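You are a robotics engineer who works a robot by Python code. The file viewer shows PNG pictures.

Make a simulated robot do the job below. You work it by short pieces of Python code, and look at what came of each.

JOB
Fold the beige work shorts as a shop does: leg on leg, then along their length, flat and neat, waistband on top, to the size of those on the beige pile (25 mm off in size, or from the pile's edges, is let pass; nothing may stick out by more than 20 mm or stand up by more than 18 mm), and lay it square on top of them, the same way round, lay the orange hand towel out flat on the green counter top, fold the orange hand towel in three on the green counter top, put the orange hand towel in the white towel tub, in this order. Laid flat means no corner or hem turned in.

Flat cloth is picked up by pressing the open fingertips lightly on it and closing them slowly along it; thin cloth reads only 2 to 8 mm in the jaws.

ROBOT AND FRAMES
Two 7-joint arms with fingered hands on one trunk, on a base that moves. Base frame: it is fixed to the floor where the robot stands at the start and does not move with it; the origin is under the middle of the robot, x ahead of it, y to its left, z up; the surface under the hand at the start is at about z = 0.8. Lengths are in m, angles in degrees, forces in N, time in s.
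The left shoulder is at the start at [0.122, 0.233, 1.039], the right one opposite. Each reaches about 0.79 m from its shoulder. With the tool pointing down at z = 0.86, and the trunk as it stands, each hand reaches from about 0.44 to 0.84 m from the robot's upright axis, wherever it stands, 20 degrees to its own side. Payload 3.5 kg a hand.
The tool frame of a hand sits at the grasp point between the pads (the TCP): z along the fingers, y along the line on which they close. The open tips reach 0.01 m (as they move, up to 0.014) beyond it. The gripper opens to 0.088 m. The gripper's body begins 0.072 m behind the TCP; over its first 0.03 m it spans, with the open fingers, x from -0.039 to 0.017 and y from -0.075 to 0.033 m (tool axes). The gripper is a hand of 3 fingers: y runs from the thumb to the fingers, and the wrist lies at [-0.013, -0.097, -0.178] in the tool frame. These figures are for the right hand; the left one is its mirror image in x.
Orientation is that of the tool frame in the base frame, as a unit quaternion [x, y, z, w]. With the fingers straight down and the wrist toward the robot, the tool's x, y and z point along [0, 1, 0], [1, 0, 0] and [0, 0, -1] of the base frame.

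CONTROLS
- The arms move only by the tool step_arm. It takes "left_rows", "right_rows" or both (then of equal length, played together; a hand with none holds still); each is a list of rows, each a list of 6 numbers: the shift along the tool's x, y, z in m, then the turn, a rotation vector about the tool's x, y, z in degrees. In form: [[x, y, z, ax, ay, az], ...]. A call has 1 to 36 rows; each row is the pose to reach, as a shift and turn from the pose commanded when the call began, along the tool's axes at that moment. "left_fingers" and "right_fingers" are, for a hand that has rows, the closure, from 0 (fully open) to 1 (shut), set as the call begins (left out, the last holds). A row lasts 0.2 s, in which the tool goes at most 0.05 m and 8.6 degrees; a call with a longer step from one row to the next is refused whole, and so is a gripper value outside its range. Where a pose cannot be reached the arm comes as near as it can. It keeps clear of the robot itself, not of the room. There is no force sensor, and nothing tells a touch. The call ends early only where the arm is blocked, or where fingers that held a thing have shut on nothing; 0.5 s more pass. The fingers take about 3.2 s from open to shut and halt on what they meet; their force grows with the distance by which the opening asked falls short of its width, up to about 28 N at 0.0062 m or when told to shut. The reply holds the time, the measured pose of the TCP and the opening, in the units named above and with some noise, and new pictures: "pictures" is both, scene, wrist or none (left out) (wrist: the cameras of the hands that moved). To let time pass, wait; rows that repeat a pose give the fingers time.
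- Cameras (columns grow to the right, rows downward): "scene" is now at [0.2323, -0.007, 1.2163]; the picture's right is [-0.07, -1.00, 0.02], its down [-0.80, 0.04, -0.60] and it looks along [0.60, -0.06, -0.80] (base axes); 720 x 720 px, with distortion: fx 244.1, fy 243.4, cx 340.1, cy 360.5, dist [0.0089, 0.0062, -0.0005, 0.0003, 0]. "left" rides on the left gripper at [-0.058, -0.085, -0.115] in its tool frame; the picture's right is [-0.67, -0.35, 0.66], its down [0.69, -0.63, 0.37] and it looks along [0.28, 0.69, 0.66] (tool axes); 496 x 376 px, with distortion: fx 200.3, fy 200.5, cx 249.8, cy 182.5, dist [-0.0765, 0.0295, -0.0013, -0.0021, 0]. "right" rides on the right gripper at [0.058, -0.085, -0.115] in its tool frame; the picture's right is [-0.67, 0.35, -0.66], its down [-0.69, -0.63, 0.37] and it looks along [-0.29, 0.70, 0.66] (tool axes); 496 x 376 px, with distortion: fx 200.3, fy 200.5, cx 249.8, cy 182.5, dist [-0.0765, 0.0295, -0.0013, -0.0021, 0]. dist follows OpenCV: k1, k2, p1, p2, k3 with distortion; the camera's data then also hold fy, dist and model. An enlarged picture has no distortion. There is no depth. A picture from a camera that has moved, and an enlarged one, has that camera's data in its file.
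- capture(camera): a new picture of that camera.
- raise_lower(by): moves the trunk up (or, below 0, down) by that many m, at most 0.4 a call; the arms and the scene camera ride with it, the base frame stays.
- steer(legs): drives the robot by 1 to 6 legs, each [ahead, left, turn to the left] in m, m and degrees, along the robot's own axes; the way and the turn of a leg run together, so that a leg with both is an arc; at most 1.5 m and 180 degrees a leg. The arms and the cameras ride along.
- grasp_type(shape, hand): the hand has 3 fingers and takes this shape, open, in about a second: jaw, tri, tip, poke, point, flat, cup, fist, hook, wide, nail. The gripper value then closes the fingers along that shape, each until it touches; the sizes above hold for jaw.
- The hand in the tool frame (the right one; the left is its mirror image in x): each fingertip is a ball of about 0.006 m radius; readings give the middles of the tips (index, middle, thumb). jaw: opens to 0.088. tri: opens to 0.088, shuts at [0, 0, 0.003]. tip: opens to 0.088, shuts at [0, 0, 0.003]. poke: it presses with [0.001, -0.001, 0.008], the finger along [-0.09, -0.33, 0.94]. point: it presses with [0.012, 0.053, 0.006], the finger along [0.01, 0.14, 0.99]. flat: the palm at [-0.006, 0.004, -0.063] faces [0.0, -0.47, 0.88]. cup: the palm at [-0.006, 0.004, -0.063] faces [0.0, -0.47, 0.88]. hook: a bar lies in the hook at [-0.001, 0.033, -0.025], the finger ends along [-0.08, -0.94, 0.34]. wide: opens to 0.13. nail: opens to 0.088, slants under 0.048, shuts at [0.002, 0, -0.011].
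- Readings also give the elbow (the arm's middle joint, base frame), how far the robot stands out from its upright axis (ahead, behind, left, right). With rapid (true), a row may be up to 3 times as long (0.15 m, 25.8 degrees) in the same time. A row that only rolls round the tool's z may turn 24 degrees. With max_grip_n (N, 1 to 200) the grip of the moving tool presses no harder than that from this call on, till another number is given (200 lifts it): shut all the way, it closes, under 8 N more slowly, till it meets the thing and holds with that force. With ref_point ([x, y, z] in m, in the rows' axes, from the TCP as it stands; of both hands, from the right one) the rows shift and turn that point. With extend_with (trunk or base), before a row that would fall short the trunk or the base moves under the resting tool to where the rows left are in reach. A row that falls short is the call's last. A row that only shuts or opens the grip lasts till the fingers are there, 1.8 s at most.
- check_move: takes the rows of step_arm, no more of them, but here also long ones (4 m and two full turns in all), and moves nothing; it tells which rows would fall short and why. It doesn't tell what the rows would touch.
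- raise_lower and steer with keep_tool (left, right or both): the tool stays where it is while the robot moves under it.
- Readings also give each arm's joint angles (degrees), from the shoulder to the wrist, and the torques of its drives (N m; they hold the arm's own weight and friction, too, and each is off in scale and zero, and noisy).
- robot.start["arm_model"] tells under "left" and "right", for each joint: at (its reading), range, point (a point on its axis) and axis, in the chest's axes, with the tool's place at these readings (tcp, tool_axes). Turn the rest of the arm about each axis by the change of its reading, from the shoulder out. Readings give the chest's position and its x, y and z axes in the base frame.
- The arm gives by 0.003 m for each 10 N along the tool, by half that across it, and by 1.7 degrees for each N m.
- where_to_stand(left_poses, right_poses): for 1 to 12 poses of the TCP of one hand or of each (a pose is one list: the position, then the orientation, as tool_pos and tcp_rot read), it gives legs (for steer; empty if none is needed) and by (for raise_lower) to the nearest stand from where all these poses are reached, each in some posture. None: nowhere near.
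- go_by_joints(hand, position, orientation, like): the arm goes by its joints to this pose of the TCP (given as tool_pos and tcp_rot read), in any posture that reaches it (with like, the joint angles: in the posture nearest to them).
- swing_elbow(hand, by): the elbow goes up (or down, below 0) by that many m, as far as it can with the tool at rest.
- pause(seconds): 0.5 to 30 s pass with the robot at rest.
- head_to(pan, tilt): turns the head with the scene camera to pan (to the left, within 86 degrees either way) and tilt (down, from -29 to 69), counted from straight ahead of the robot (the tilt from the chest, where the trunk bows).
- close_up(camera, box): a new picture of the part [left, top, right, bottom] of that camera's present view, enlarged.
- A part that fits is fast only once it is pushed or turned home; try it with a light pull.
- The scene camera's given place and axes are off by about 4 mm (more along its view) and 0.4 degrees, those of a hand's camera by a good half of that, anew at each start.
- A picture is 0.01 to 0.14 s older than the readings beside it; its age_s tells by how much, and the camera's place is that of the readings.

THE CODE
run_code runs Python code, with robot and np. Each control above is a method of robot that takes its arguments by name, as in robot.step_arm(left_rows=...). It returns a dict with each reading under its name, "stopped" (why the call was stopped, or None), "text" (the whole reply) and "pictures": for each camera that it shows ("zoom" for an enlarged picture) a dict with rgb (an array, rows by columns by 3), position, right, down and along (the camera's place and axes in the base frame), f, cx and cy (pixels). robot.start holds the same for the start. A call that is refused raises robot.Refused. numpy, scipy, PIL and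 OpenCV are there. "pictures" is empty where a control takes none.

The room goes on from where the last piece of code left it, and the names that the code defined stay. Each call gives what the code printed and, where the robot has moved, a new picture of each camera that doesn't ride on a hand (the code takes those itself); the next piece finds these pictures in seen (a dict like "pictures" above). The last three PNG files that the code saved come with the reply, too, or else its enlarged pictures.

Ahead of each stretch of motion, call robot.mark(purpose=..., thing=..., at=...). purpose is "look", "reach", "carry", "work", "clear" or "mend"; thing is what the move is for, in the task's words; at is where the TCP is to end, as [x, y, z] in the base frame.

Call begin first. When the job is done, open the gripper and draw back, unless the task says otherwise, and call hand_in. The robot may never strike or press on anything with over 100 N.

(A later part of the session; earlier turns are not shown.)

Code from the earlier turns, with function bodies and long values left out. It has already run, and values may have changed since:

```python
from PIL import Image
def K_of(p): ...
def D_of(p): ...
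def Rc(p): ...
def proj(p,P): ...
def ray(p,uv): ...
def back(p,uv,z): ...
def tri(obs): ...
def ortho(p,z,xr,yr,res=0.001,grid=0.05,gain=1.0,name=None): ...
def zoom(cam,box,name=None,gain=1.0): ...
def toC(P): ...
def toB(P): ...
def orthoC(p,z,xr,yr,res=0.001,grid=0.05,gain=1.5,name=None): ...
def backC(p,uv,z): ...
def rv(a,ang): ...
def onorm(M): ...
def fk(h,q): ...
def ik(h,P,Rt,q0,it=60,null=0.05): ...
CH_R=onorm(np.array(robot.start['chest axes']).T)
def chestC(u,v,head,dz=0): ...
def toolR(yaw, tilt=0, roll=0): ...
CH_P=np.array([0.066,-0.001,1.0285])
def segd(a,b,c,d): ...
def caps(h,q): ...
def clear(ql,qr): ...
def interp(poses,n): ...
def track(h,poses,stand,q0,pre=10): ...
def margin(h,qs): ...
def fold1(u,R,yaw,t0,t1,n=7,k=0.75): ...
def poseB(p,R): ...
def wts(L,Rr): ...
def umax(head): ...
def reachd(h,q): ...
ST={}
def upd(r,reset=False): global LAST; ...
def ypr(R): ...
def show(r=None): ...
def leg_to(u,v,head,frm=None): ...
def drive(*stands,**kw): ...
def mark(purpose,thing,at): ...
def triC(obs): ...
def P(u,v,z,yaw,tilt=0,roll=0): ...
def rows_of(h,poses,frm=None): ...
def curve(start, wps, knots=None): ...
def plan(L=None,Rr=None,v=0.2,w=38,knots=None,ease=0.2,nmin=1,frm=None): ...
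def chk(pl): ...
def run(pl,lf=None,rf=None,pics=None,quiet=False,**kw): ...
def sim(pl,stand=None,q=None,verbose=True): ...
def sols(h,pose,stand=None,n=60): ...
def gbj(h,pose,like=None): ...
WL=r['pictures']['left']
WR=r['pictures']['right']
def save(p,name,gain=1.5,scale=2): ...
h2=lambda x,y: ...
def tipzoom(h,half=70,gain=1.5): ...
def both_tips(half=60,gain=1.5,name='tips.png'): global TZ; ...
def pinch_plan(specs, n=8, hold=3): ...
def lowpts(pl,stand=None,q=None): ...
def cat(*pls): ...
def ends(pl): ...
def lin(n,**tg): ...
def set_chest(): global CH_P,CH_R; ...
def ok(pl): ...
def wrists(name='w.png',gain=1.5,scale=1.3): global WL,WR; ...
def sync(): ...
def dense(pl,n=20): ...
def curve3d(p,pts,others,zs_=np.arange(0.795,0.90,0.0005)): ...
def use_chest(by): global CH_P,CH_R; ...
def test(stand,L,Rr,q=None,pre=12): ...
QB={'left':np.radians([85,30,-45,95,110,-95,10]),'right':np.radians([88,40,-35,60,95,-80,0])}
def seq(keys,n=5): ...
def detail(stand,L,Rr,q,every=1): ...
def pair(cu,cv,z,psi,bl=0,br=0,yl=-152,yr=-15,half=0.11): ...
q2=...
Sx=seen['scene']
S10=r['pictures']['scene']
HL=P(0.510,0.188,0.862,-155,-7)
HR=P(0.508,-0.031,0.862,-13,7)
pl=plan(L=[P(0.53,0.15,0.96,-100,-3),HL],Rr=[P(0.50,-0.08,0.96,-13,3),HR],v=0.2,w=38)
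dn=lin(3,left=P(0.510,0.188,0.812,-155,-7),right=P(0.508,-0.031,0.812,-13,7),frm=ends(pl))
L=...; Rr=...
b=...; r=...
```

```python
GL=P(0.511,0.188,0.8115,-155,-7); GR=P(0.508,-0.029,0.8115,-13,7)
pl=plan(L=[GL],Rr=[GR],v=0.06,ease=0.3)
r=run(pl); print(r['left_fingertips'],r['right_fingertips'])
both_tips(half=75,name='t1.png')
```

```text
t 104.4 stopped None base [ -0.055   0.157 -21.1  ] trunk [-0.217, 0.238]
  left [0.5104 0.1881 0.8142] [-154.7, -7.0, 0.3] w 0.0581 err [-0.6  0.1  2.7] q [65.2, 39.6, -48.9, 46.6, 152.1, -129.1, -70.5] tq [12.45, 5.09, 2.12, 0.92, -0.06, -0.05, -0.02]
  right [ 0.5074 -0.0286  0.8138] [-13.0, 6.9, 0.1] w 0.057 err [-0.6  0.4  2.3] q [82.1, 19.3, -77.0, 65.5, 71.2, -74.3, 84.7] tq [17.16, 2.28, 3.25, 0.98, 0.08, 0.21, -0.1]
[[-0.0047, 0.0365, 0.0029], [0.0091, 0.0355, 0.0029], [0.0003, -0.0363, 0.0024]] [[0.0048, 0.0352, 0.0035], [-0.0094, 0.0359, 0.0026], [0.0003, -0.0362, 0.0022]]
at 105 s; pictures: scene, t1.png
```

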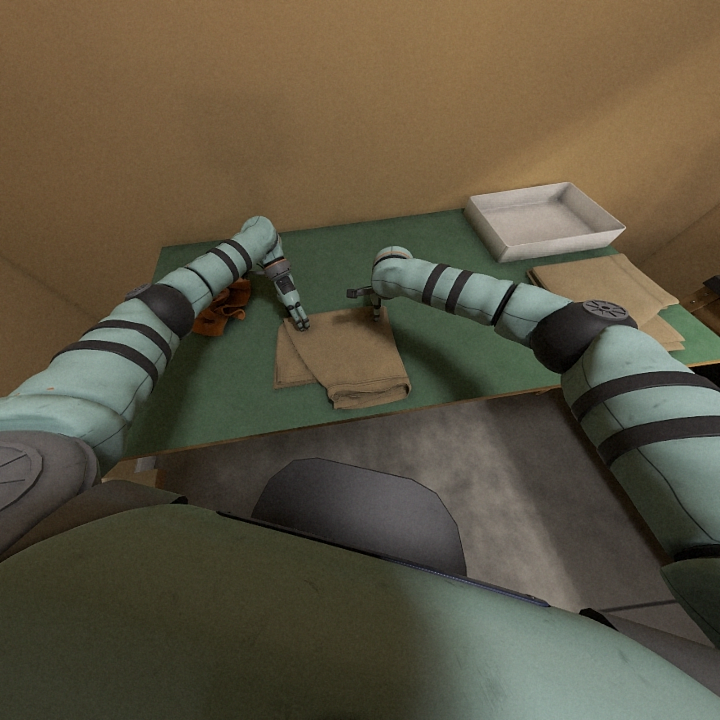

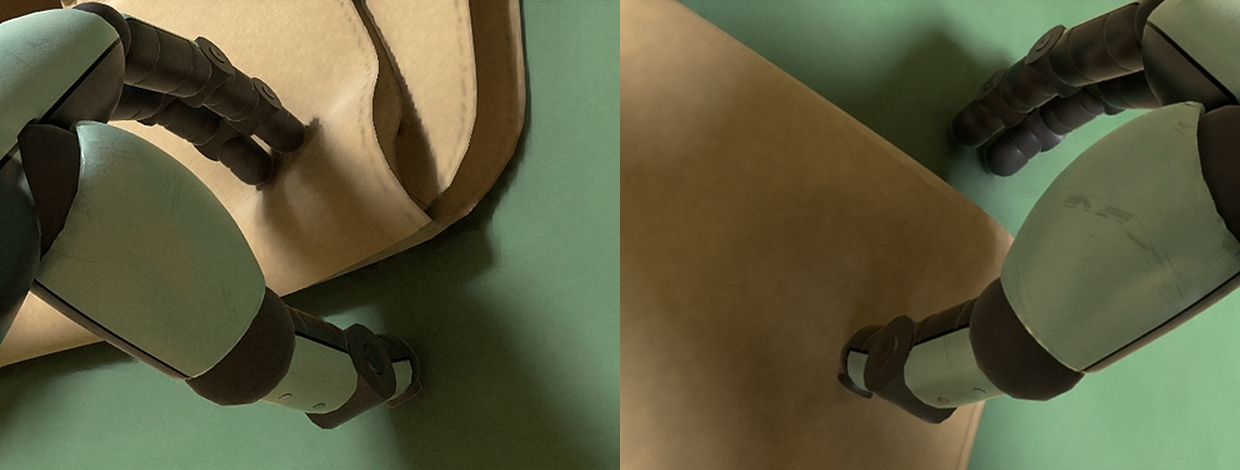

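```python
yL=toolR(-155)[:,1]; yR=toolR(-13)[:,1]
eL=(GL[0]+0.022*yL+np.array([0,0,-0.0015]),toolR(-155,-15)); eR=(GR[0]-0.022*yR+np.array([0,0,-0.0015]),toolR(-13,17))
pl=lin(10,left=eL,right=eR); pl={h:ps+[ps[-1]]*3 for h,ps in pl.items()}
sim(pl)
if ok(pl):
    r=run(pl,lf=1,rf=1); print(r['left_fingertips'],r['right_fingertips'])
    both_tips(half=75,name='t1.png')
    PIN={h:ST[h][0].copy() for h in('left','right')}
    mark('carry','beige work shorts',[0.435,-0.51,0.86])
    pl=plan(L=[P(0.478,PIN['left'][1],0.885,-152,-3)],Rr=[P(0.474,PIN['right'][1],0.885,-11,8)],v=0.07,ease=0.25)
    if ok(pl):
        r=run(pl); print(r['left_fingertips'],r['right_fingertips']); wrists()
        zoom('scene',[255,270,435,430],'z2.png',2.0)
```

```text
left err 0.000 margin [105.  58.  98.  39.   5.  25. 102.] end [  63.   35.  -43.   41.  159. -139.  -65.]
   right err 0.000 margin [88. 40. 70. 59. 81. 82. 88.] end [ 81.  17. -73.  61.  83. -82.  79.]
   clear [0.106 0.239] end [0.106 0.239]
13 rows ['every row is in reach']
t 107.7 stopped None base [ -0.055   0.157 -21.1  ] trunk [-0.217, 0.238]
  left [0.4899 0.1765 0.8153] [-155.1, -15.1, 0.0] w 0.003 err [-1.1 -2.2  5.3] q [65.2, 37.1, -49.6, 42.2, 161.7, -134.8, -68.0] tq [9.16, 6.14, 0.15, -0.18, -1.54, -1.04, -0.12]
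  right [ 0.4863 -0.0247  0.8123] [-13.1, 16.8, 0.1] w 0.0032 err [-0.2 -0.7  2.3] q [83.3, 17.9, -76.4, 61.2, 84.4, -79.8, 79.7] tq [17.79, 3.35, 3.02, 0.49, -0.07, -0.37, -0.12]
[[-0.0053, 0.0021, 0.0049], [0.0084, 0.0044, 0.0022], [0.0035, -0.0133, 0.0021]] [[0.0058, 0.002, 0.0031], [-0.0097, 0.0032, 0.0053], [0.0002, -0.0202, 0.0027]]
8 rows ['every row is in reach']
t 110.3 stopped None base [ -0.055   0.157 -21.1  ] trunk [-0.217, 0.238]
  left [0.4775 0.1768 0.8854] [-152.0, -3.4, 0.1] w 0.0 err [-0.5  0.3  0.4] q [64.0, 50.4, -47.2, 74.0, 152.9, -121.5, -54.3] tq [13.25, 6.73, 4.51, 0.83, 0.28, -0.19, 0.03]
  right [ 0.4739 -0.024   0.8854] [-10.9, 8.1, 0.1] w 0.0 err [-0.1  0.7  0.4] q [87.4, 28.2, -75.4, 82.7, 80.9, -85.2, 92.2] tq [20.36, 5.33, 5.0, 0.3, -0.35, -0.48, -0.07]
[[-0.0056, 0.0004, 0.0035], [0.0108, 0.0023, 0.0034], [0.0038, -0.0144, 0.0023]] [[0.0042, -0.0004, 0.0022], [-0.009, 0.0003, 0.003], [0.0009, -0.0156, 0.0026]]
at 110 s; pictures: scene, t1.png, w.png, z2.png
```

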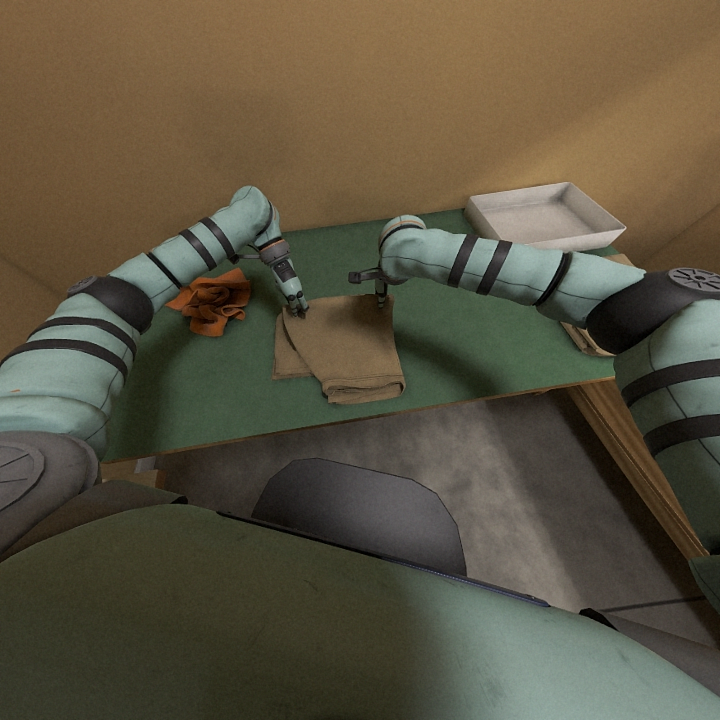

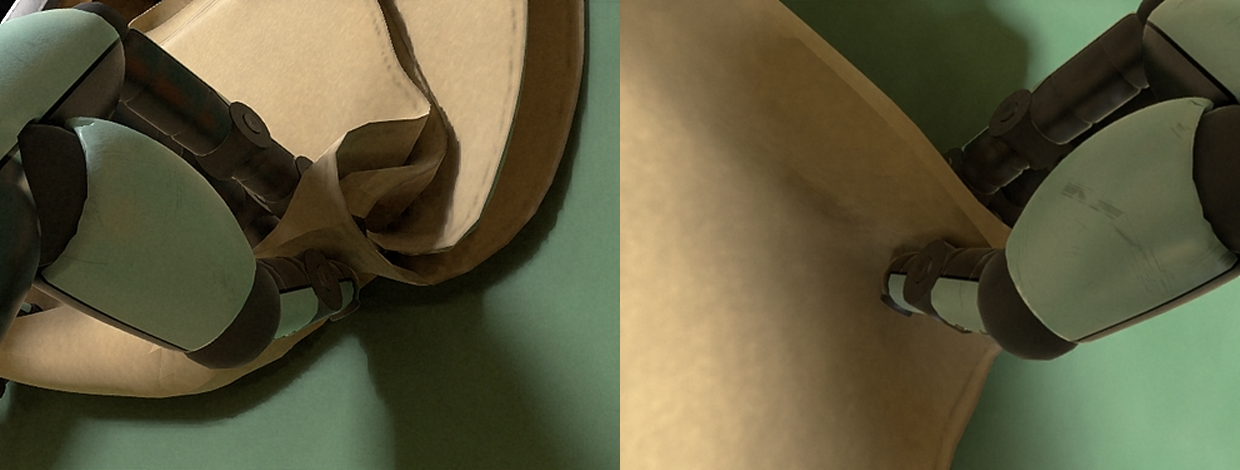

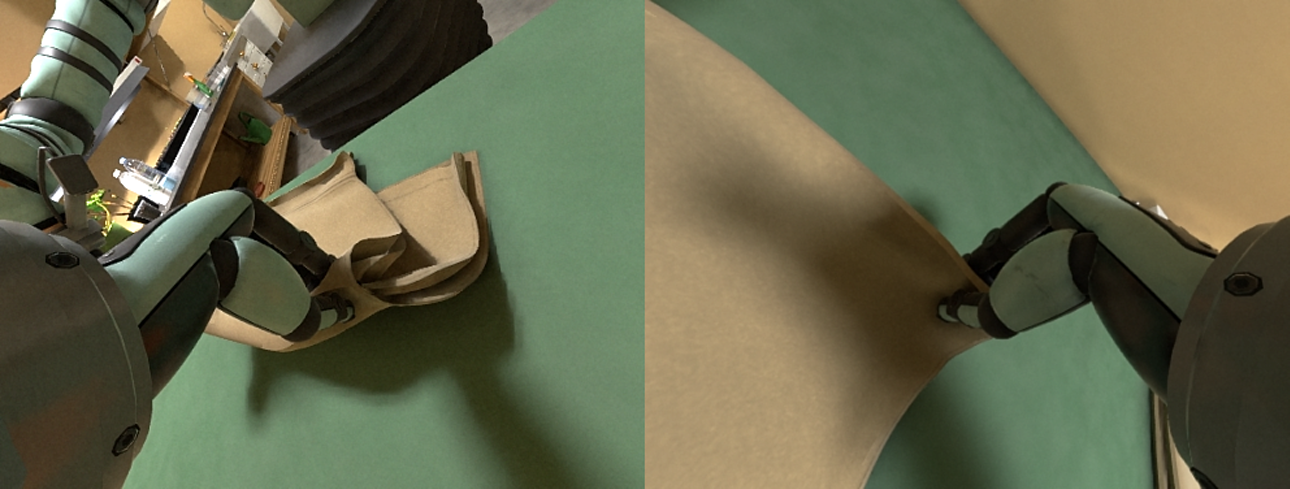

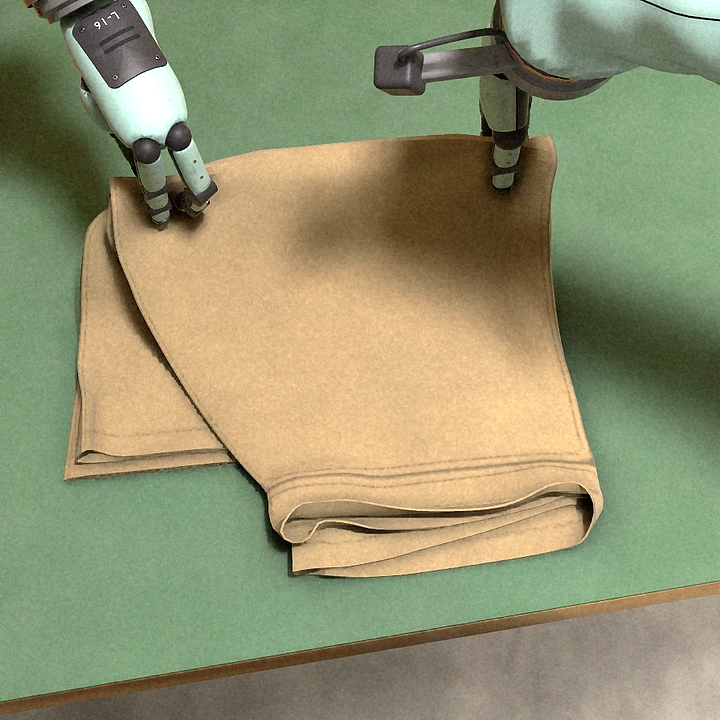

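```python
def pk(cu,cv,z,psi,bl=0,br=0,yl=-152,yr=-11): return pair(cu,cv,z,psi,bl,br,yl=yl,yr=yr,half=0.1005)
keys=[pk(0.435,0.072,0.985,3,0,8),pk(0.385,0.03,1.075,18,0,10),pk(0.35,-0.1,1.1,36,5,10),pk(0.322,-0.215,1.1,47,10,10)]
pl=plan(L=[k[0] for k in keys],Rr=[k[1] for k in keys],v=0.13,w=22)
lowpts(pl)
print('spacing',np.ptp([np.linalg.norm(a[0]-b[0]) for a,b in zip(pl['left'],pl['right'])]))
if ok(pl):
    r=run(pl); print(r['left_fingertips'],r['right_fingertips']); wrists()
```

```text
left err 0.000 margin [ 70.  47.  90.  32.   5.  43. 118.] end [100.  24. -57.  93. 112. -71.  28.]
   right err 0.000 margin [69. 51. 72. 47. 32. 58. 77.] end [  87.   63.  -47.   76.  132. -106.   10.]
   clear [0.086 0.147] end [0.094 0.156]
    left [[0.38, 0.23, 1.18], [0.3, -0.03, 1.26], [0.3, -0.03, 1.26], [0.27, -0.12, 1.18], [0.25, -0.15, 1.1], [0.22, -0.03, 1.21]]
    right [[0.08, -0.35, 1.18], [0.34, -0.33, 1.29], [0.34, -0.33, 1.29], [0.39, -0.29, 1.19], [0.39, -0.28, 1.1], [0.3, -0.27, 1.23]]
spacing 0.0017516765065265227
26 rows ['every row is in reach']
t 116.6 stopped None base [ -0.055   0.157 -21.1  ] trunk [-0.217, 0.238]
  left [ 0.2483 -0.1459  1.101 ] [-104.8, -8.7, -4.8] w 0.0 err [-0.2  0.5  1. ] q [102.0, 25.8, -59.1, 93.6, 113.9, -68.2, 26.8] tq [13.63, 3.88, 6.34, -0.2, 0.48, 0.4, 0.1]
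  right [ 0.3948 -0.2852  1.0995] [35.8, 9.7, -1.9] w 0.0 err [-0.7 -1.6 -0.5] q [86.8, 62.7, -46.3, 76.2, 131.1, -106.1, 10.3] tq [19.32, 5.92, 4.91, 0.52, -0.07, 0.47, -0.07]
[[-0.0056, 0.0004, 0.0035], [0.0108, 0.0023, 0.0034], [0.0043, -0.0133, 0.0024]] [[0.0047, 0.0004, 0.0032], [-0.009, -0.0014, 0.0027], [0.002, -0.0164, 0.0025]]
at 117 s; pictures: scene, w.png
```

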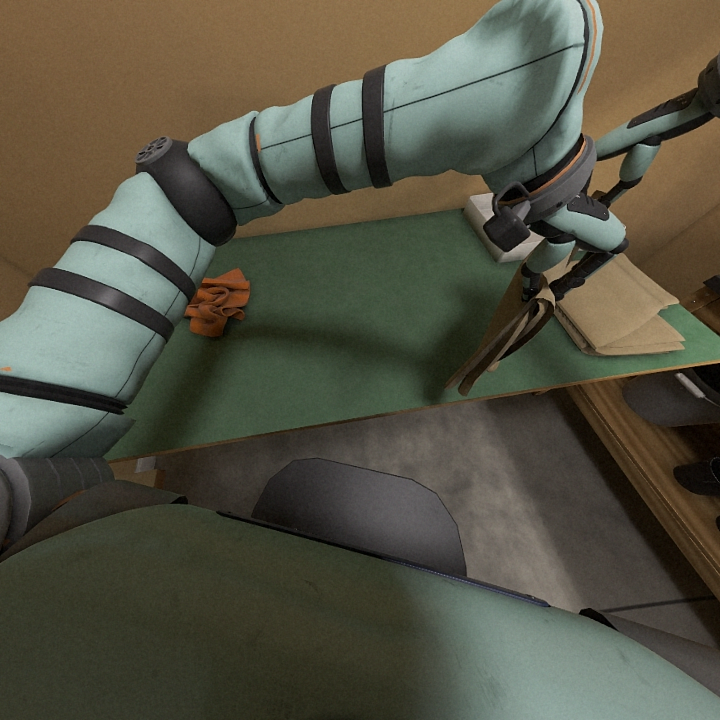

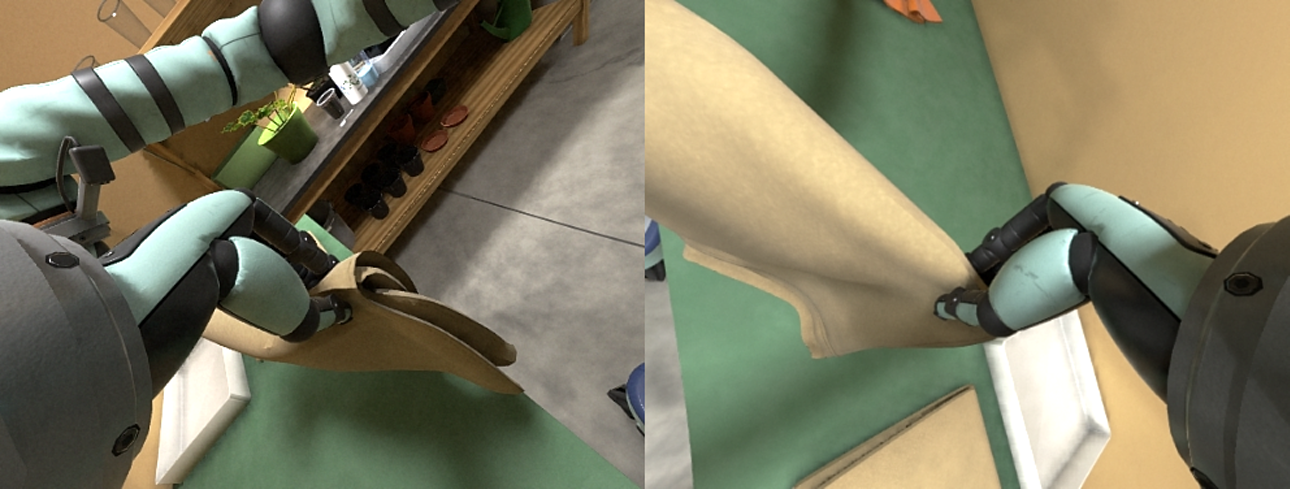

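```python
f=lambda x,y:(x/1.3,y/1.3)
print('pot base, cup, bottle, jar',backC(WL,[f(295,155),f(333,115),f(355,98),f(368,80)],0.82).round(2).tolist())
print('bench edge',backC(WL,[f(275,200),f(440,15)],0.82).round(2).tolist(),'shelf edge',backC(WL,[f(385,245),f(575,10)],0.2).round(2).tolist())
for z in (0.95,1.05): print('plant tips',backC(WL,[f(222,130),f(290,98)],z).round(2).tolist())
zoom('scene',[420,230,620,430],'z2.png',2.0)
zoom('left',[230,170,430,320],'z1.png',2.0);
```

```text
pot base, cup, bottle, jar [[0.05, -1.18, 0.82], [-0.18, -1.12, 0.82], [-0.27, -1.05, 0.82], [-0.37, -1.07, 0.82]]
bench edge [[0.26, -1.02, 0.82], [-0.67, -0.92, 0.82]] shelf edge [[0.09, -1.0, 0.2], [-1.53, -1.0, 0.2]]
plant tips [[0.1, -3.05, 0.95], [-0.17, -1.38, 0.95]]
plant tips [[0.15, -1.87, 1.05], [-0.01, -0.86, 1.05]]
at 117 s; pictures: z2.png, z1.png
```

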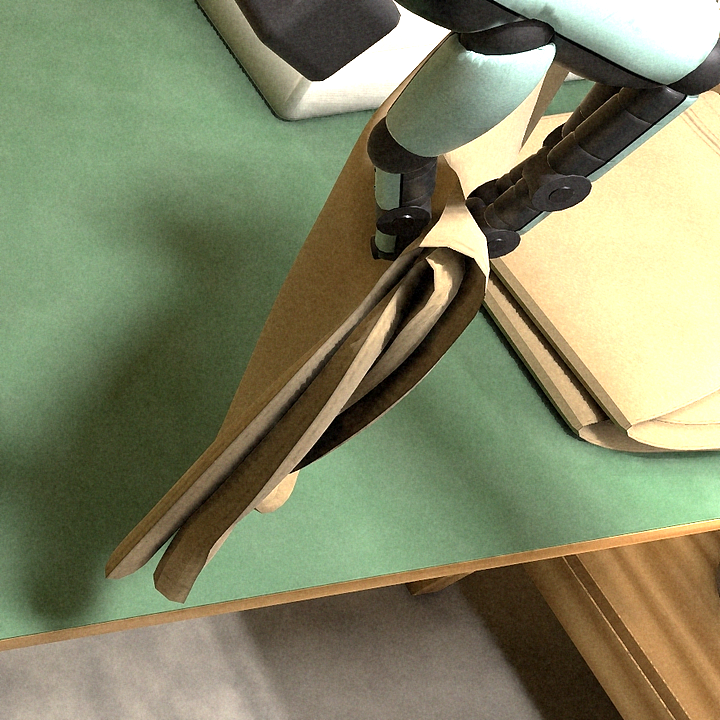

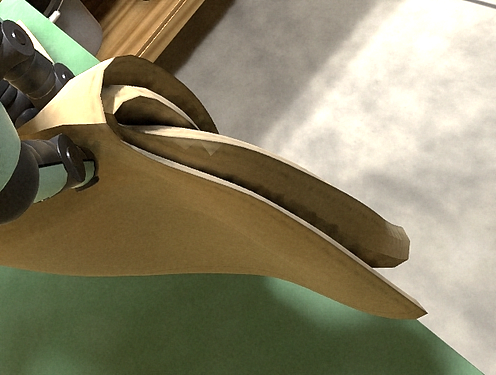

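```python
r=drive((-0.10,-0.52,21)); print(toC(r['right_elbow']))
r=upd(robot.head_to(pan=-28,tilt=52),True)
S11=r['pictures']['scene']; wrists()
a=orthoC(S11,0.832,(0.2,0.65),(-0.85,-0.4),res=0.001,grid=0.05);b=orthoC(WL,0.832,(0.2,0.65),(-0.85,-0.4),res=0.001,grid=0.05);c=orthoC(WR,0.832,(0.2,0.65),(-0.85,-0.4),res=0.001,grid=0.05)
Image.fromarray(np.hstack([a,b,c])).save('o0.png')
```

```text
t 121.5 stopped None base [-0.099 -0.519 21.2  ] trunk [-0.218, 0.237]
  left [ 0.3283 -0.5386  1.101 ] [-62.7, -8.6, -4.8] w 0.0 err [0. 0. 0.] q [102.1, 25.8, -59.1, 93.5, 113.9, -68.2, 26.8] tq [12.77, 4.35, 6.07, 0.29, 0.47, 0.44, 0.06]
  right [ 0.5303 -0.544   1.0996] [77.9, 9.7, -1.9] w 0.0 err [0. 0. 0.] q [86.8, 62.8, -46.3, 76.2, 131.2, -106.2, 10.3] tq [20.15, 5.25, 4.66, 0.22, -0.1, 0.42, -0.04]
[ 0.3382 -0.8027  1.182 ]
at 124 s; pictures: scene, w.png, o0.png
```

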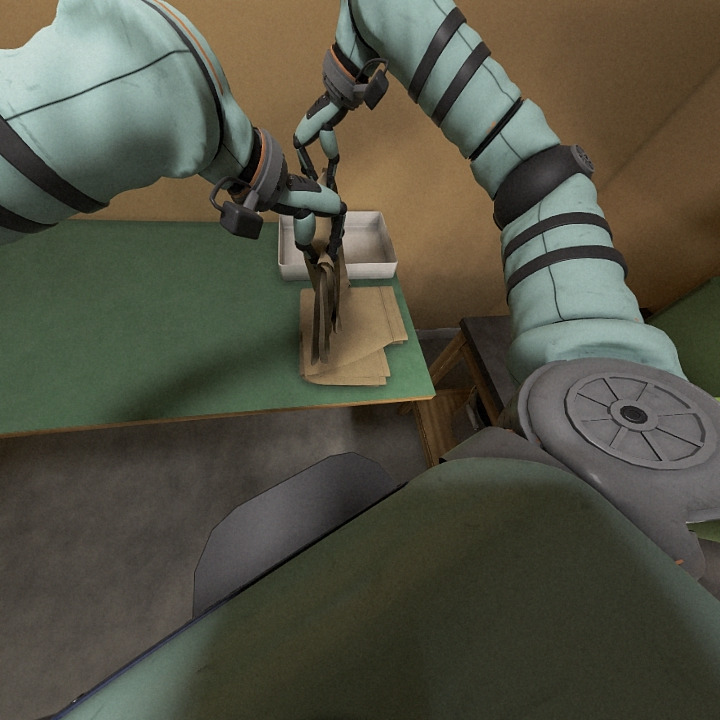

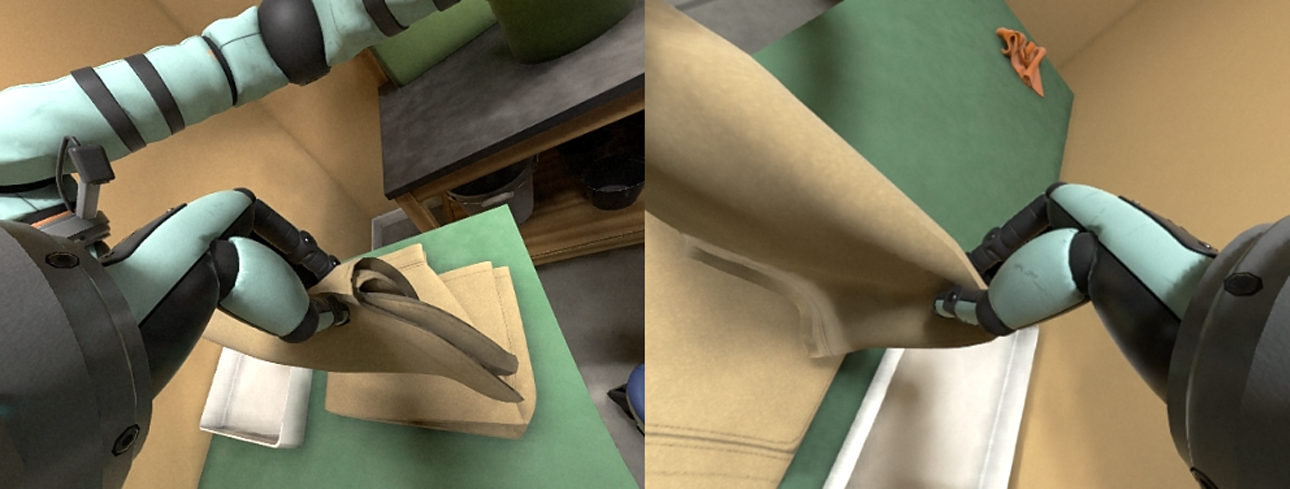

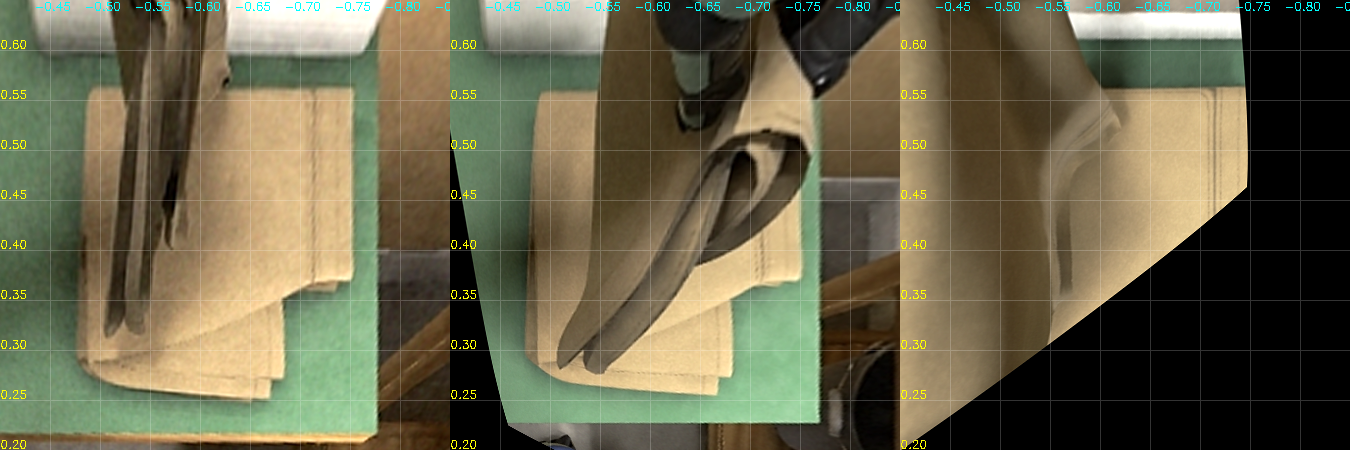

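```python
za=zoom('scene',[285,250,425,390],'z1.png',2.0)
zb=zoom('left',[240,180,440,340],'z2.png',2.0)
zc=zoom('right',[20,160,200,300],'z3.png',2.0)
```

```text
at 125 s; pictures: z1.png, z2.png, z3.png
```

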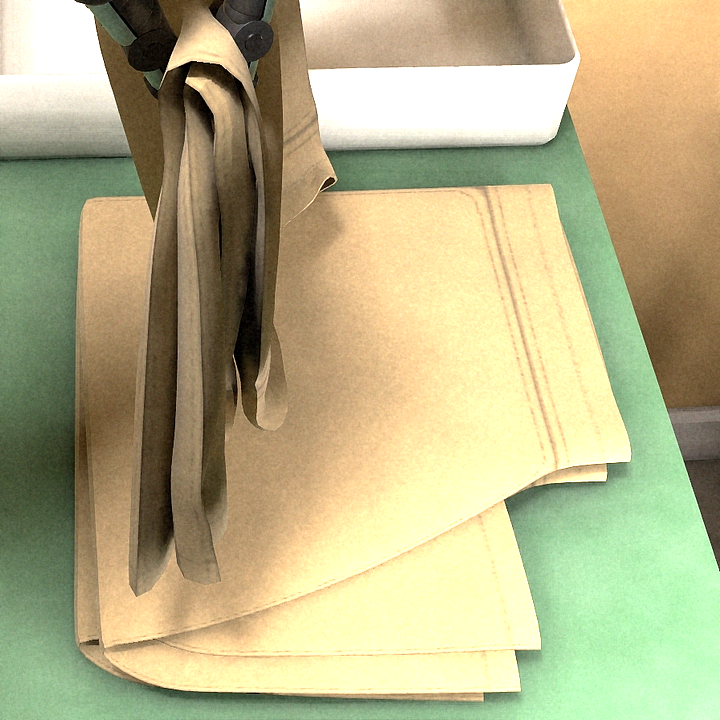

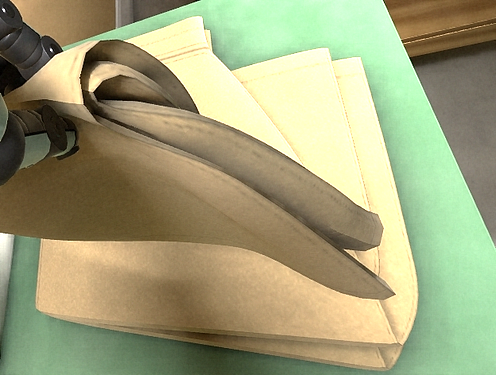

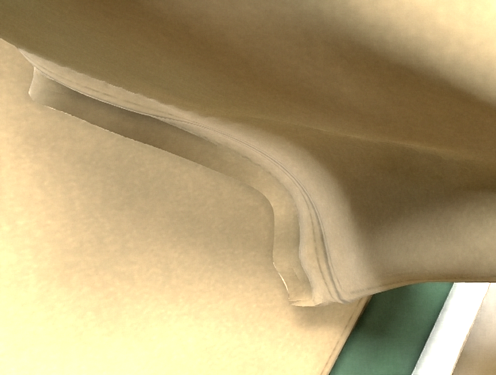

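```python
print('hem corner low leg',triC([(za,(135,595)),(zb,(395,295))]))
print('hem corner top leg',triC([(za,(200,580)),(zb,(381,230))]))
print('band centre end',triC([(za,(336,181)),(zc,(303,305))]))
print('band outer end',triC([(za,(232,425)),(zc,(32,100))]))
print('pile near-left',triC([(za,(106,645)),(zb,(404,345))]),'far-left',triC([(za,(90,198)),(zb,(37,305))]))
print('pile hem corners',triC([(za,(540,650)),(zb,(329,48))]),triC([(za,(520,691)),(zb,(360,57))]),triC([(za,(631,461)),(zb,(201,16))]))
cu=0.435
for v0,b0 in((-0.765,15),(-0.745,25)):
    keys=[pk(cu,v0+0.04,1.098,90,b0,b0),pk(cu,v0,1.07,90,b0,b0),pk(cu,-0.70,1.0,90,25,28),pk(cu,-0.60,0.918,90,32,38),pk(cu,-0.525,0.86,90,36,45)]
    pl=plan(L=[k[0] for k in keys],Rr=[k[1] for k in keys],v=0.1,w=22,knots=[0,0.3,0.4,0.58,0.82,1])
    lowpts(pl); ok(pl)
```

```text
hem corner low leg (array([ 0.2727, -0.5035,  0.9025]), [[-1.4, 0.5], [-0.8, -1.4]])
hem corner top leg (array([ 0.2681, -0.5281,  0.919 ]), [[-0.9, 0.4], [-0.6, -0.8]])
band centre end (array([ 0.52  , -0.6178,  0.8773]), [[-2.7, -0.3], [-2.1, 2.5]])
band outer end (array([ 0.3697, -0.5636,  0.8747]), [[26.5, 2.2], [26.4, -19.0]])
pile near-left (array([ 0.2832, -0.4884,  0.8405]), [[-4.1, 1.2], [-2.1, -4.1]]) far-left (array([ 0.543 , -0.4928,  0.8477]), [[-2.1, 1.4], [-0.6, -1.7]])
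pile hem corners (array([ 0.2735, -0.685 ,  0.823 ]), [[-1.6, 1.3], [-0.9, -0.9]]) (array([ 0.2556, -0.6726,  0.8196]), [[-1.3, 1.0], [-0.8, -0.7]]) (array([ 0.3731, -0.7543,  0.8244]), [[-0.9, 1.1], [-0.5, -0.4]])
   left err 0.000 margin [ 57.  10.  77.  51.  50.  95. 141.] end [ 58.  21. -61.  87. 109. -37. -24.]
   right err 0.000 margin [ 83.  61.  80.  57.  20.  49. 159.] end [  80.   38.  -67.   59.  104. -107.   10.]
   clear [0.055 0.096] end [0.087 0.227]
    left [[0.09, -0.15, 0.96], [0.3, -0.35, 0.95], [0.3, -0.35, 0.95], [0.33, -0.46, 0.91], [0.33, -0.53, 0.86], [0.24, -0.42, 0.93]]
    right [[0.35, -0.69, 1.09], [0.53, -0.47, 1.06], [0.53, -0.47, 1.06], [0.54, -0.48, 0.93], [0.53, -0.53, 0.86], [0.46, -0.5, 1.0]]
36 rows ["left hand would fall short: row 13, 14, 15, 16, 17, 18 (row 13: the arm would meet the robot's body; short by 0.005 m and 0.0 degrees; another posture of the arm reaches the last pose; with extend_with the robot looks for a place from which the rows are in reach)"]
   left err 0.000 margin [ 66.  17.  78.  51.  50.  96. 142.] end [ 58.  21. -60.  87. 108. -38. -24.]
   right err 0.000 margin [ 83.  61.  78.  57.  24.  43. 161.] end [  81.   38.  -69.   59.  105. -106.   10.]
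   clear [0.073 0.13 ] end [0.087 0.226]
    left [[0.09, -0.15, 0.96], [0.3, -0.35, 0.95], [0.3, -0.35, 0.95], [0.33, -0.46, 0.91], [0.33, -0.53, 0.86], [0.24, -0.42, 0.93]]
    right [[0.35, -0.69, 1.09], [0.53, -0.47, 1.06], [0.53, -0.47, 1.06], [0.54, -0.48, 0.93], [0.53, -0.53, 0.86], [0.46, -0.5, 1.0]]
34 rows ['every row is in reach']
at 125 s; pictures: scene
```

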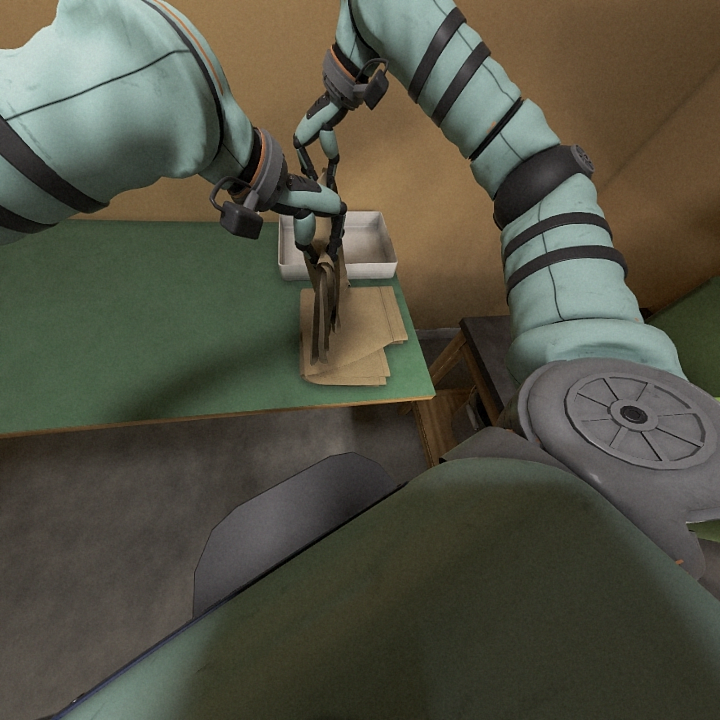

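```python
cu=0.433
keys=[pk(cu,-0.70,1.098,90,22,20),pk(cu,-0.745,1.07,90,26,24),pk(cu,-0.735,1.025,90,29,27),pk(cu,-0.68,0.972,90,31,32),pk(cu,-0.60,0.912,90,33,39),pk(cu,-0.53,0.862,90,36,45)]
pl=plan(L=[k[0] for k in keys],Rr=[k[1] for k in keys],v=0.105,w=22,knots=[0,0.3,0.39,0.48,0.63,0.83,1])
lowpts(pl)
if ok(pl):
    r=run(pl); print(r['left_fingertips'],r['right_fingertips']); wrists()
    za=zoom('scene',[285,260,425,400],'z1.png',1.7)
    a=orthoC(za,0.845,(0.2,0.65),(-0.85,-0.4),res=0.001,grid=0.05);b=orthoC(WL,0.845,(0.2,0.65),(-0.85,-0.4),res=0.001,grid=0.05);c=orthoC(WR,0.845,(0.2,0.65),(-0.85,-0.4),res=0.001,grid=0.05)
    Image.fromarray(np.hstack([a,b,c])).save('o0.png')
```

```text
left err 0.000 margin [ 66.  17.  77.  51.  50.  96. 141.] end [ 59.  21. -62.  88. 108. -36. -23.]
   right err 0.000 margin [ 83.  62.  79.  59.  23.  46. 161.] end [  80.   39.  -68.   61.  105. -106.   11.]
   clear [0.075 0.131] end [0.087 0.228]
    left [[0.09, -0.15, 0.96], [0.29, -0.35, 0.95], [0.3, -0.35, 0.95], [0.33, -0.47, 0.92], [0.33, -0.53, 0.86], [0.24, -0.43, 0.93]]
    right [[0.35, -0.7, 1.09], [0.52, -0.47, 1.06], [0.52, -0.47, 1.06], [0.53, -0.49, 0.94], [0.53, -0.53, 0.86], [0.46, -0.5, 1.0]]
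32 rows ['every row is in reach']
t 131.6 stopped None base [-0.099 -0.519 21.2  ] trunk [-0.218, 0.237]
  left [ 0.3321 -0.53    0.8616] [-57.0, -31.2, -18.6] w 0.0 err [-0.4  0.  -0.4] q [62.6, 22.8, -67.2, 88.0, 112.9, -30.5, -27.0] tq [11.92, 1.56, 4.81, 2.42, 0.24, 0.08, 0.01]
  right [ 0.5332 -0.5304  0.8617] [74.3, 44.0, -11.1] w 0.0 err [-0.3 -0.4 -0.3] q [78.1, 38.7, -64.2, 61.4, 103.0, -108.7, 11.9] tq [21.12, 5.53, 4.3, 1.39, -0.16, 0.14, -0.07]
[[-0.0054, -0.0013, 0.0037], [0.0105, 0.0048, 0.0028], [0.0077, -0.0125, 0.0012]] [[0.0044, -0.0009, 0.0031], [-0.0092, -0.0028, 0.0017], [0.0034, -0.0157, 0.0034]]
at 132 s; pictures: scene, w.png, z1.png, o0.png
```

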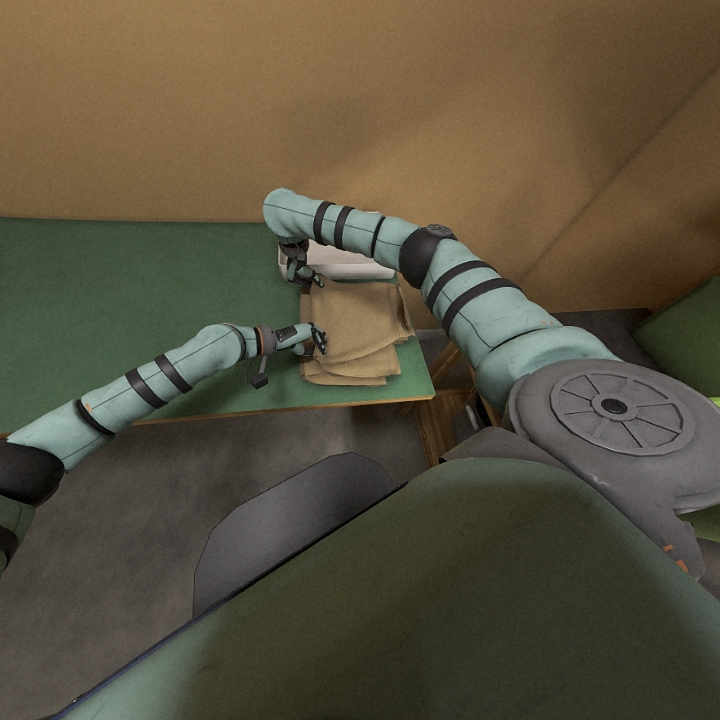

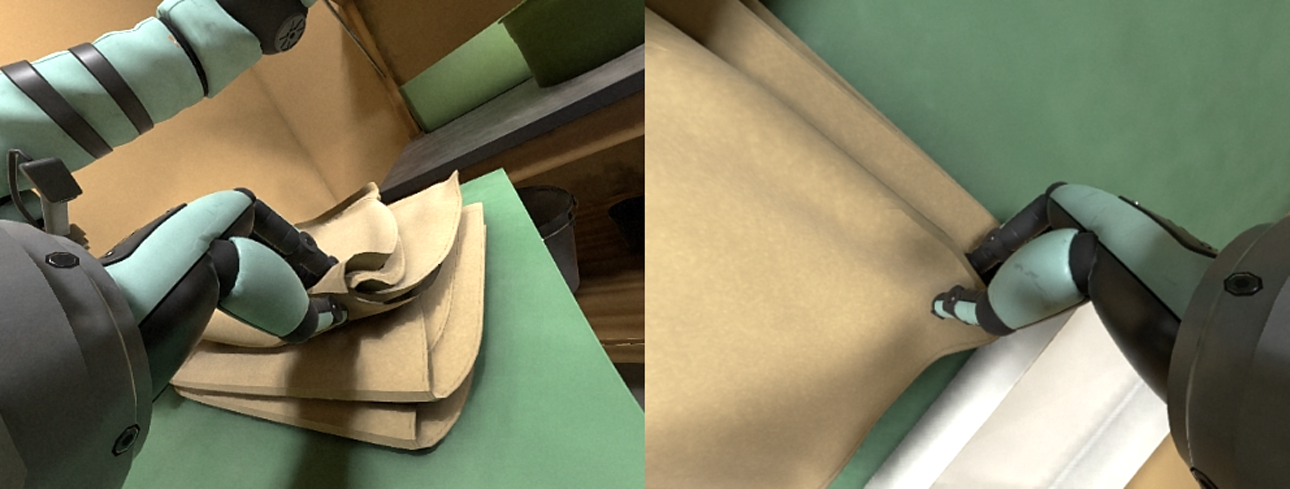

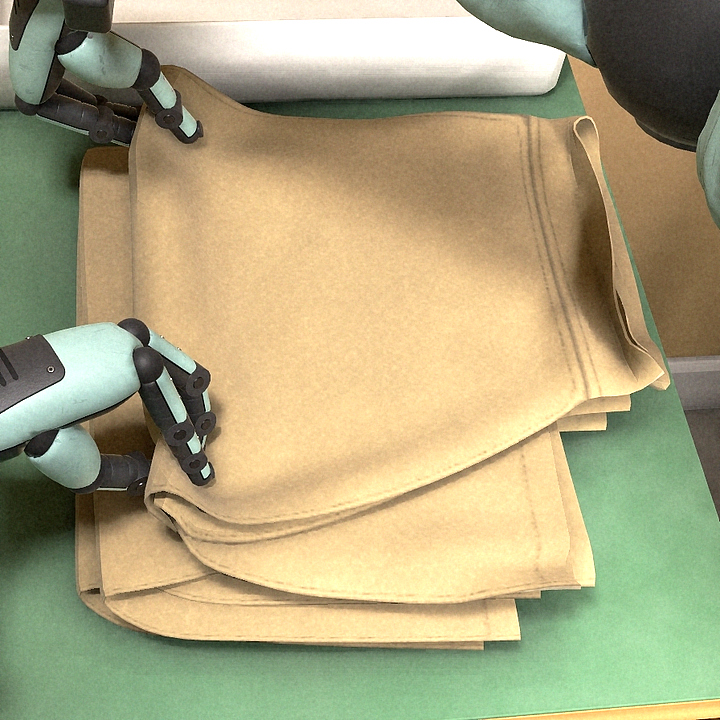

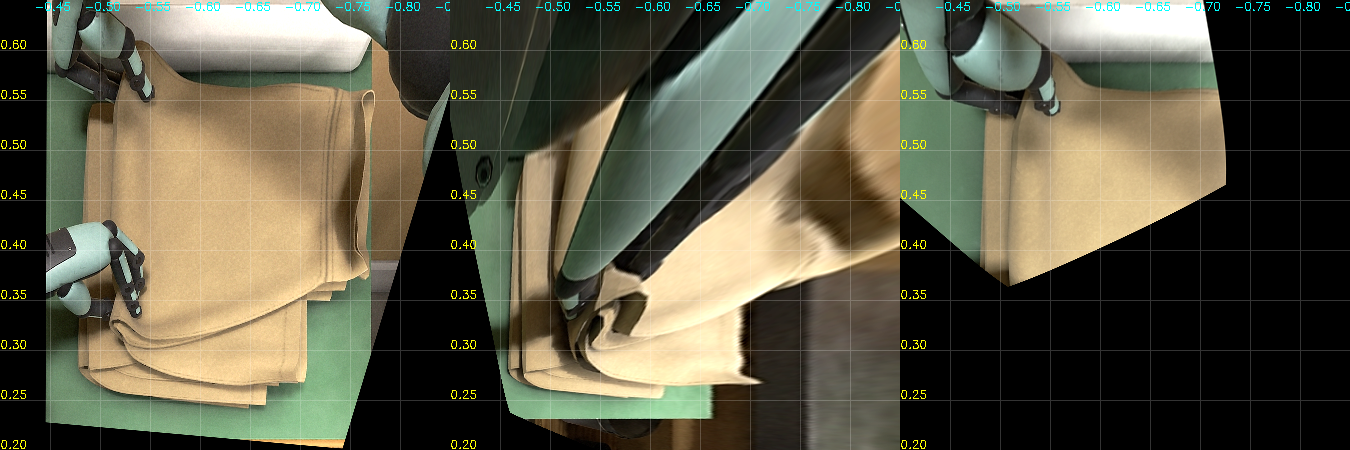

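```python
k=pk(0.432,-0.509,0.848,90,36,45)
pl=plan(L=[k[0]],Rr=[k[1]],v=0.04,ease=0.3)
r=run(pl)
mark('clear','beige work shorts',[0.43,-0.45,0.9])
yl_=k[0][1][:,1]; yr_=k[1][1][:,1]
p1=lin(7,left=(k[0][0]+0.018*yl_,k[0][1]),right=(k[1][0]-0.018*yr_,k[1][1]))
e=ends(p1)
p2=plan(L=[(e['left'][0]+np.array([-0.004,0.045,0.005]),e['left'][1]),(e['left'][0]+np.array([0,0.06,0.06]),toolR(-60,-15,-8))],Rr=[(e['right'][0]+np.array([0.004,0.045,0.003]),e['right'][1]),(e['right'][0]+np.array([0,0.05,0.065]),toolR(72,25,-5))],frm=e,v=0.08)
pl=cat(p1,p2); lowpts(pl)
def pileview(z=0.845):
    global za
    wrists()
    S=robot.capture(camera='scene')['pictures']['scene']; c=proj(S,toB([0.42,-0.62,0.84]))[0]
    za=zoom('scene',[int(c[0])-72,int(c[1])-68,int(c[0])+72,int(c[1])+76],'z1.png',1.6)
    a=orthoC(za,z,(0.2,0.65),(-0.85,-0.4),res=0.001,grid=0.05);b=orthoC(WL,z,(0.2,0.65),(-0.85,-0.4),res=0.001,grid=0.05);c=orthoC(WR,z,(0.2,0.65),(-0.85,-0.4),res=0.001,grid=0.05)
    Image.fromarray(np.hstack([a,b,c])).save('o0.png')
if ok(pl):
    r=run(pl,lf=0.35,rf=0.35); pileview()
```

```text
t 133.1 stopped None base [-0.099 -0.519 21.2  ] trunk [-0.218, 0.237]
  left [ 0.3313 -0.5095  0.8507] [-56.7, -31.4, -18.9] w 0.0 err [-0.2 -0.5  2.7] q [59.2, 24.2, -64.4, 87.2, 116.6, -34.2, -31.7] tq [8.66, 3.78, 2.09, 0.36, -0.37, -0.75, -0.13]
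  right [ 0.5319 -0.5097  0.8484] [74.3, 44.0, -11.1] w 0.0 err [-0.6 -0.7  0.4] q [78.6, 33.9, -64.6, 55.7, 100.8, -106.8, 10.3] tq [21.84, 4.37, 3.92, 1.39, -0.02, 0.46, -0.01]
   left err 0.000 margin [ 95.  44.  80.  46.  48. 116. 141.] end [ 75.  33. -67.  98. 101. -48.   4.]
   right err 0.000 margin [ 87.  51.  82.  46.  57.  55. 156.] end [  80.   42.  -56.   67.  107. -100.   16.]
   clear [0.079 0.23 ] end [0.082 0.254]
    left [[0.12, -0.1, 1.06], [0.3, -0.32, 1.06], [0.3, -0.32, 1.06], [0.33, -0.42, 0.99], [0.34, -0.46, 0.92], [0.24, -0.39, 1.02]]
    right [[0.35, -0.72, 1.11], [0.52, -0.48, 1.13], [0.52, -0.48, 1.13], [0.53, -0.46, 1.01], [0.53, -0.47, 0.93], [0.45, -0.48, 1.06]]
16 rows ['every row is in reach']
t 137.8 stopped None base [-0.099 -0.519 21.2  ] trunk [-0.218, 0.237]
  left [ 0.3403 -0.4625  0.9169] [-60.1, -15.0, -8.2] w 0.0555 err [ 0.3 -0.6 -0.4] q [83.2, 35.7, -76.5, 98.1, 104.5, -37.5, 0.7] tq [13.37, 3.13, 5.61, 0.49, 0.13, 0.42, 0.03]
  right [ 0.5281 -0.4708  0.9249] [71.8, 25.0, -5.3] w 0.0602 err [-0.9  0.7 -0.6] q [79.5, 42.3, -55.2, 68.5, 106.4, -100.8, 17.0] tq [20.74, 5.05, 4.42, 1.4, 0.02, 0.15, -0.01]
at 138 s; pictures: scene, w.png, z1.png, o0.png
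```

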